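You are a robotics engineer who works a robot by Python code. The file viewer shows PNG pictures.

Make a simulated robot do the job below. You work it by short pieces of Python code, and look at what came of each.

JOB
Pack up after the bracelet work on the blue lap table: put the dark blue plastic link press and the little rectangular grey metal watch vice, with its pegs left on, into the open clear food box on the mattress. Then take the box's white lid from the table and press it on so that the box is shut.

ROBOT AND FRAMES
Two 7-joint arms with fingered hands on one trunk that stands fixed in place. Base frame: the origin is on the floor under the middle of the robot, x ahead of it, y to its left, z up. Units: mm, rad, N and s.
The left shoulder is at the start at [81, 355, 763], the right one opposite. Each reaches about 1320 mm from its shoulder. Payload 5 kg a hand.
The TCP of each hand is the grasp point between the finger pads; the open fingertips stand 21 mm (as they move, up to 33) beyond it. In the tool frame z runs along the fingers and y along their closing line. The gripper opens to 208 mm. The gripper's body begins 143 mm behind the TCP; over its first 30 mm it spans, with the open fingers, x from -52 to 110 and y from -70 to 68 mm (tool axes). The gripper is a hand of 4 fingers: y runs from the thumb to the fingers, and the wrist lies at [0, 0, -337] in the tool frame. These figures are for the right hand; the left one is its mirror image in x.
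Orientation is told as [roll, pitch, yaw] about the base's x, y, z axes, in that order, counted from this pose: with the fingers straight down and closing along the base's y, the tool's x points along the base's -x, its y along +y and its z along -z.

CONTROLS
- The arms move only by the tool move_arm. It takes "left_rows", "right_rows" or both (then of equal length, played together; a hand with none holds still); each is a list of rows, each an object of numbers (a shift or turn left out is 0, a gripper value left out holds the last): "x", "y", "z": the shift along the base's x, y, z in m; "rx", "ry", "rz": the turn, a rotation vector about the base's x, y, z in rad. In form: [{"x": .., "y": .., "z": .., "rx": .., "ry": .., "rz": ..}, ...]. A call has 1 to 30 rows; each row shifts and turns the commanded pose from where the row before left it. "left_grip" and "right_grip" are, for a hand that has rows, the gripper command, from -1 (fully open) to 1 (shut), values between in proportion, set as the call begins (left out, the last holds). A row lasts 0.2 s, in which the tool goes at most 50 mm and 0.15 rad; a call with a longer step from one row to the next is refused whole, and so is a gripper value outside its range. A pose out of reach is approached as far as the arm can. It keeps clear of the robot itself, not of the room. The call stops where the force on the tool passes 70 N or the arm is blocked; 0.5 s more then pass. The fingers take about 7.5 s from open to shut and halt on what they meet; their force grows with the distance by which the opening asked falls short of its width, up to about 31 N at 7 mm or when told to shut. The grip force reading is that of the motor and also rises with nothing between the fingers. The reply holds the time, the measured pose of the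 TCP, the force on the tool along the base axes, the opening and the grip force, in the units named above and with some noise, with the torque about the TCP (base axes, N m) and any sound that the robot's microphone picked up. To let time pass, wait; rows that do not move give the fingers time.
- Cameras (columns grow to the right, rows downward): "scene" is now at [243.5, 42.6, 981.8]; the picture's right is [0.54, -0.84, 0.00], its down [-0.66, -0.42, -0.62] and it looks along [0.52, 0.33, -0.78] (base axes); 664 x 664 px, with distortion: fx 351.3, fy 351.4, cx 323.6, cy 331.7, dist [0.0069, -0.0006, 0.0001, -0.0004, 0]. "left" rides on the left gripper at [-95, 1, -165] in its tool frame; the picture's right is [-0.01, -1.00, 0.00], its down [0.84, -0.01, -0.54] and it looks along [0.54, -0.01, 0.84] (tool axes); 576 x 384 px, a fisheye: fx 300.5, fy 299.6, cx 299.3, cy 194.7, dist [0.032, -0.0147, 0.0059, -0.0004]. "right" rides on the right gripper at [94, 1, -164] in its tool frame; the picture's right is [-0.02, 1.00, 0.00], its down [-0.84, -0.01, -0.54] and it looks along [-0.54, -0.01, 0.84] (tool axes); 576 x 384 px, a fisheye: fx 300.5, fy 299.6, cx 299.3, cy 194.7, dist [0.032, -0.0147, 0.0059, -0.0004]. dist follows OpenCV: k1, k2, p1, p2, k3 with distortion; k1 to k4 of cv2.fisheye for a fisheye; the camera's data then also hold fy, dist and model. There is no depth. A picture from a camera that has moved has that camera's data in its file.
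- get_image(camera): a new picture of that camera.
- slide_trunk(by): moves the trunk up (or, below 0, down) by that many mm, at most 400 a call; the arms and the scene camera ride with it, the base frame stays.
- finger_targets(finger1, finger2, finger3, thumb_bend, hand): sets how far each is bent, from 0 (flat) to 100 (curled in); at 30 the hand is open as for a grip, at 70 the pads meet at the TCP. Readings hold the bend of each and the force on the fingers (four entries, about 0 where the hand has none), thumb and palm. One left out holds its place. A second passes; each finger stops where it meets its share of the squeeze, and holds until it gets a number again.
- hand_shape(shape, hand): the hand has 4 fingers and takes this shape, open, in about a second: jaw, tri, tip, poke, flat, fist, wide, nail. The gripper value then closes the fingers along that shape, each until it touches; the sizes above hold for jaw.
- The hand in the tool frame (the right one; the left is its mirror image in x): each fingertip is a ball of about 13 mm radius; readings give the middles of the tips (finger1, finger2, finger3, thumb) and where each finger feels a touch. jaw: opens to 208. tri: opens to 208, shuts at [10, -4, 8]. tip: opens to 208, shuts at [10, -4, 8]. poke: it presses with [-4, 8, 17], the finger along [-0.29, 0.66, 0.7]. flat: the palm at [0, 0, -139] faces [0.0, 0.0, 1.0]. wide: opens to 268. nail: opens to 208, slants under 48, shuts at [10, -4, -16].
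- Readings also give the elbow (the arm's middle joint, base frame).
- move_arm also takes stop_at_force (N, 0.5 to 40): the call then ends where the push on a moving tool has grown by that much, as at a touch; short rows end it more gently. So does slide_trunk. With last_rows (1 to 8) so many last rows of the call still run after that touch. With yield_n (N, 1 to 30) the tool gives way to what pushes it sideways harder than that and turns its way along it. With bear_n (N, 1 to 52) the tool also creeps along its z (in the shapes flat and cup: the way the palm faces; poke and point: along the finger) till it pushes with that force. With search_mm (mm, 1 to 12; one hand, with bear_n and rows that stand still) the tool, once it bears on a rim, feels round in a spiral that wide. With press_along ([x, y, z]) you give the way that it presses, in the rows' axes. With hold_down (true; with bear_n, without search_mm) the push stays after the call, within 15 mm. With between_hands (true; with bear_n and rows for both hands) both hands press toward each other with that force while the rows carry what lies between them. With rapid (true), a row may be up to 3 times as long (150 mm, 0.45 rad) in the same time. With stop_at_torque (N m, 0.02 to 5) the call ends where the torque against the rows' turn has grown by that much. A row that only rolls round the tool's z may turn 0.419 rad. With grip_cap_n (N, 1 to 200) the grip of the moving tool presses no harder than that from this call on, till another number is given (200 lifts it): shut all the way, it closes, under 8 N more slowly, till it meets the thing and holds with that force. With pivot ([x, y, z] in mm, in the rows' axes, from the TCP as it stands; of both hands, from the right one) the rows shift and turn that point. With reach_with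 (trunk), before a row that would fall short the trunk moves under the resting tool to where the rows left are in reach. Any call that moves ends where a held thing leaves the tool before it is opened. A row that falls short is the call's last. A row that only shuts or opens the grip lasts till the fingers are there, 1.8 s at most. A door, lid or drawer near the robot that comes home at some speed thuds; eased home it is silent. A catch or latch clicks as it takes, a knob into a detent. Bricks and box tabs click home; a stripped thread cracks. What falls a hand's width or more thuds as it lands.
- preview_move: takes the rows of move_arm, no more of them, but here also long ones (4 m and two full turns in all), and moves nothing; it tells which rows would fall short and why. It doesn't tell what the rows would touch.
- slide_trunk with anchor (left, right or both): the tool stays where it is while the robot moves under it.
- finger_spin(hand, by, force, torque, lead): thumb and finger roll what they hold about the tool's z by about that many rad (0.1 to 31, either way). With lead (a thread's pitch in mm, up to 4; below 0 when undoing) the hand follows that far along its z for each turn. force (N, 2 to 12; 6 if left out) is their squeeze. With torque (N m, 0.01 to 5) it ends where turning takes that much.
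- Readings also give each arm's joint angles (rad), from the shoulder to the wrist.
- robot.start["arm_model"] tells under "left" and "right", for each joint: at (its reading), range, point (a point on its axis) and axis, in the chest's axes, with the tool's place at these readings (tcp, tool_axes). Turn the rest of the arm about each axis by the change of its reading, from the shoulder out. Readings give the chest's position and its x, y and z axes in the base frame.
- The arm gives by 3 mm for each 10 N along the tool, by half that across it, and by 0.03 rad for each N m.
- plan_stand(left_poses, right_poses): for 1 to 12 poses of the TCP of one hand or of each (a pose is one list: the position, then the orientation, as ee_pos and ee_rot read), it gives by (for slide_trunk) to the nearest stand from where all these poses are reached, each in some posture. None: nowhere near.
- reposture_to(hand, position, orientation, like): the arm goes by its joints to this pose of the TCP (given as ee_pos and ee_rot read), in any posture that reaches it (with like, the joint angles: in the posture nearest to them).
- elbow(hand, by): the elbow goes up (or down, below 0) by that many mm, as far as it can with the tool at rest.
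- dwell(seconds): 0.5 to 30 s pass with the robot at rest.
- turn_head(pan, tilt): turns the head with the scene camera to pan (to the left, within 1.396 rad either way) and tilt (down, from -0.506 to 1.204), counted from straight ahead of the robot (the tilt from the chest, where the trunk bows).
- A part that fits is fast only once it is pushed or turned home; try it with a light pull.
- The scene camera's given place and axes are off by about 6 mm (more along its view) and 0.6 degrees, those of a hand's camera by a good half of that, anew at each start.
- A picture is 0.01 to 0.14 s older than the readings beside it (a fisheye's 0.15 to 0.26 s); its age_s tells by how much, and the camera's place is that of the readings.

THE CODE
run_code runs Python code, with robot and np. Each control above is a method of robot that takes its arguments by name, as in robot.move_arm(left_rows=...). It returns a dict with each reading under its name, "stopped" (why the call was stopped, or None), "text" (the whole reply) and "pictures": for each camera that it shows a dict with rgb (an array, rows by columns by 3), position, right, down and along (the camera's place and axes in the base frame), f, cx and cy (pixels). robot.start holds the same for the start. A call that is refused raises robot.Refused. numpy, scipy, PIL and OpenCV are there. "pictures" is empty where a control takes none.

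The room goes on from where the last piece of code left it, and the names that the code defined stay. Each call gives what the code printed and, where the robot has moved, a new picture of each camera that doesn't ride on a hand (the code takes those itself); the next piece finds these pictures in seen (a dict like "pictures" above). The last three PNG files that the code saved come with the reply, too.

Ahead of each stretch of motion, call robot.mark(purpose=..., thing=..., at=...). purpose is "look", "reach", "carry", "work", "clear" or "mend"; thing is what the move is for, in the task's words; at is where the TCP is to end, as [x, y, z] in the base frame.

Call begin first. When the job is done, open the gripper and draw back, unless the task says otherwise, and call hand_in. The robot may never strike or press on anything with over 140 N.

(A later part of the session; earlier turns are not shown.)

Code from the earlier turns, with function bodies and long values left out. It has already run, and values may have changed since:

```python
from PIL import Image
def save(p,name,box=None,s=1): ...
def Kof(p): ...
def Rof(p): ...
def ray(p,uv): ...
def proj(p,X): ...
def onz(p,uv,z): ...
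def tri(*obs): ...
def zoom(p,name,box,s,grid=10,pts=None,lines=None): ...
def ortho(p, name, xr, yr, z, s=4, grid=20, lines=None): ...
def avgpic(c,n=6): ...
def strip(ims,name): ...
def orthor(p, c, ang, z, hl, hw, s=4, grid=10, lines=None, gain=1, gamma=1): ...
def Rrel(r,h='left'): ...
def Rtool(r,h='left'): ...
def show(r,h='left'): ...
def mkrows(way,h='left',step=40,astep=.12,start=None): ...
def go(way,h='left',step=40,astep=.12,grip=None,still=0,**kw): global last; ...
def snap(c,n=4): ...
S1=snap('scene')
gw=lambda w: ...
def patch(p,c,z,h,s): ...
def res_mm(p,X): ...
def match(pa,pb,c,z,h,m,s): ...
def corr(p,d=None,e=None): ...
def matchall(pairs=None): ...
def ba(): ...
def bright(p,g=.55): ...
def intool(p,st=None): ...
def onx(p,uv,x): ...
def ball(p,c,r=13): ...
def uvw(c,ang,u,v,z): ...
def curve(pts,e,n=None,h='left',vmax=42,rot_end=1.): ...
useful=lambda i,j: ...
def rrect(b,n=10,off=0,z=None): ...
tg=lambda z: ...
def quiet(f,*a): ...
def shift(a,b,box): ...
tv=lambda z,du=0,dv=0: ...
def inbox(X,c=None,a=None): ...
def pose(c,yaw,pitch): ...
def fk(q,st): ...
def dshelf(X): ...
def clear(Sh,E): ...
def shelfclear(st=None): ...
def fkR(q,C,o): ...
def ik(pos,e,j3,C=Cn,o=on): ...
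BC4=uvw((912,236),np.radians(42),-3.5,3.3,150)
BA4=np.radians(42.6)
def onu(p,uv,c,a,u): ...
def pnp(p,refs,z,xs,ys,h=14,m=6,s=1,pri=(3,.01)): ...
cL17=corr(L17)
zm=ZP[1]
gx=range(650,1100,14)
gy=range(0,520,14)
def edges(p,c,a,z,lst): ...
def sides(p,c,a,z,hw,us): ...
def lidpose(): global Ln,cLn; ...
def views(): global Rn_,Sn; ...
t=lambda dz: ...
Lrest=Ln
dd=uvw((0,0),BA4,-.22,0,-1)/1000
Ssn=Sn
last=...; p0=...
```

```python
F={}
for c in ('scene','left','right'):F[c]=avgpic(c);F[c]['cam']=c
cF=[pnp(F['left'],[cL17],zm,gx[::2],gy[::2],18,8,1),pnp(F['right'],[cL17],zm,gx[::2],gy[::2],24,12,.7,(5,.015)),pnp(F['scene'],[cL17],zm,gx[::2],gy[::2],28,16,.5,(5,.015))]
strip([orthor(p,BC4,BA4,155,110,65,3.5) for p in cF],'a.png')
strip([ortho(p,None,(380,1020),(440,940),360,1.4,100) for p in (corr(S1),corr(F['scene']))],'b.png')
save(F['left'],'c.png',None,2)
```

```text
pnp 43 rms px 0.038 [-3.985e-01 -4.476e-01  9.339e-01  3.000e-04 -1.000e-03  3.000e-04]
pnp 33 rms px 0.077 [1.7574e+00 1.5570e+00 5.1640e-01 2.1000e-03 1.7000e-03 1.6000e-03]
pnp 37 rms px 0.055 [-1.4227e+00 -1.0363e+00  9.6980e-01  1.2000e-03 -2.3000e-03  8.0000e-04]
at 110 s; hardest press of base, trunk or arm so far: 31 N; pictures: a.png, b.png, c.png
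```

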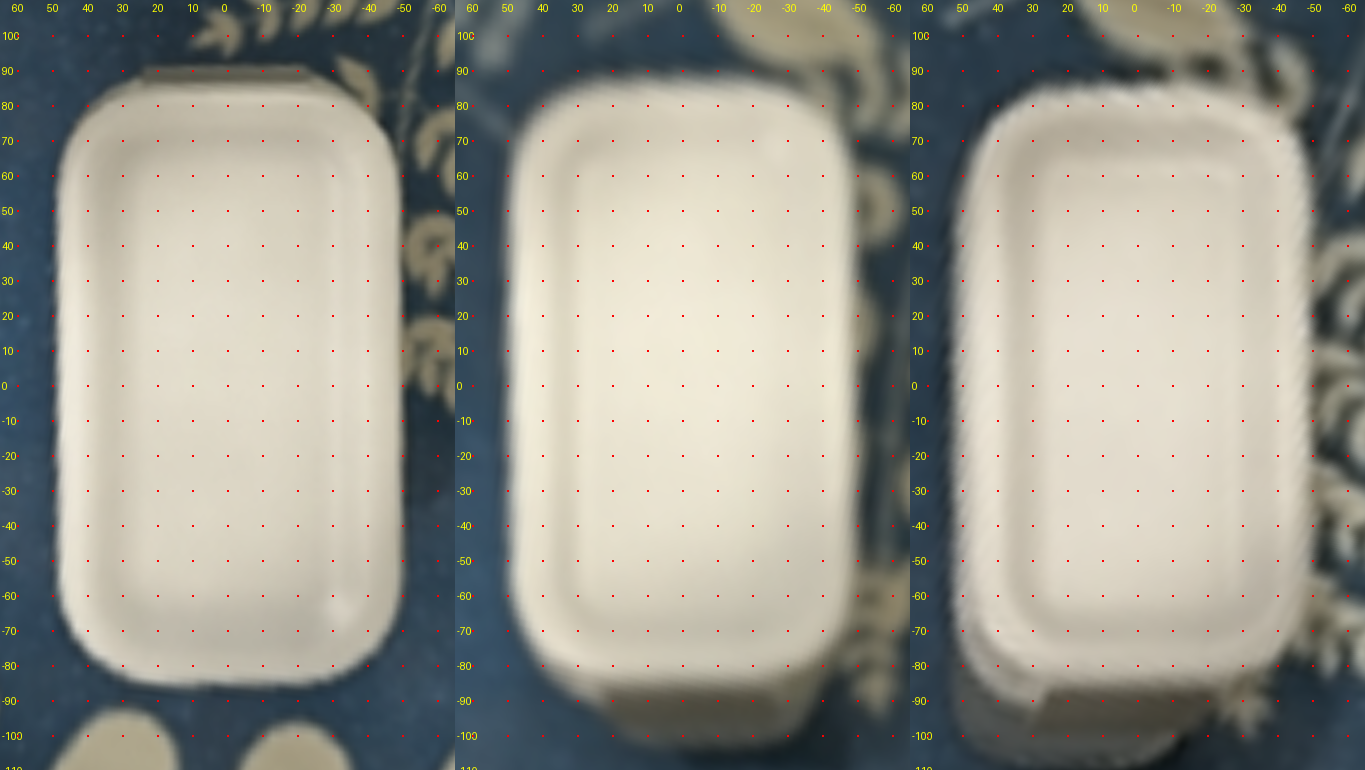

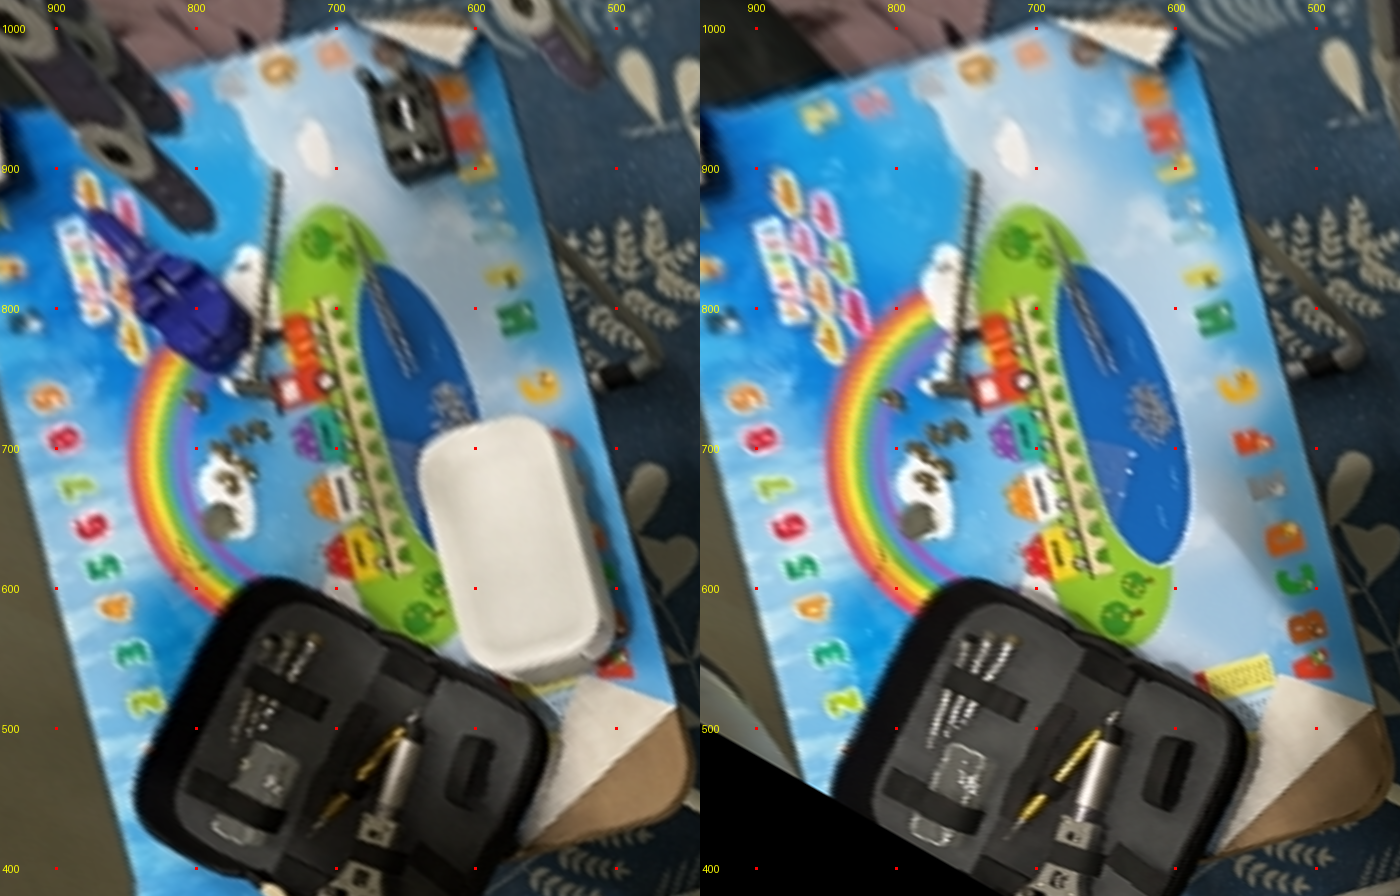

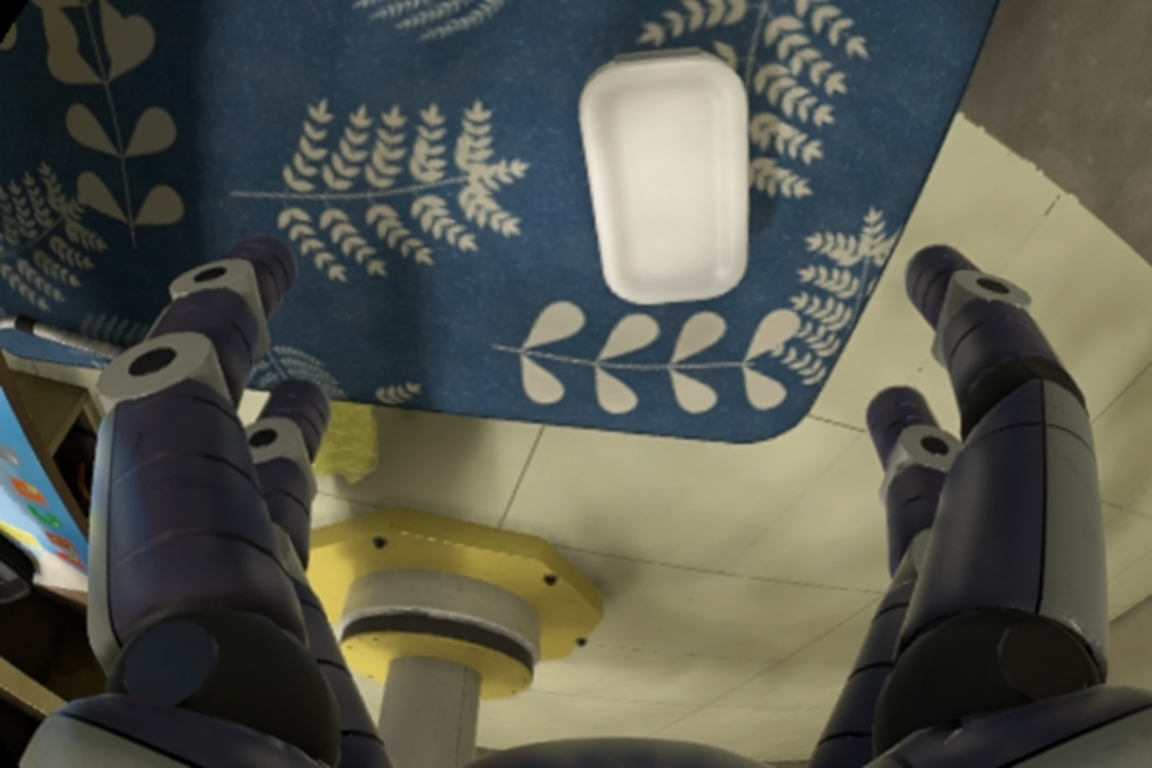

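Request:
hand_in()

```text
Handed in.
```

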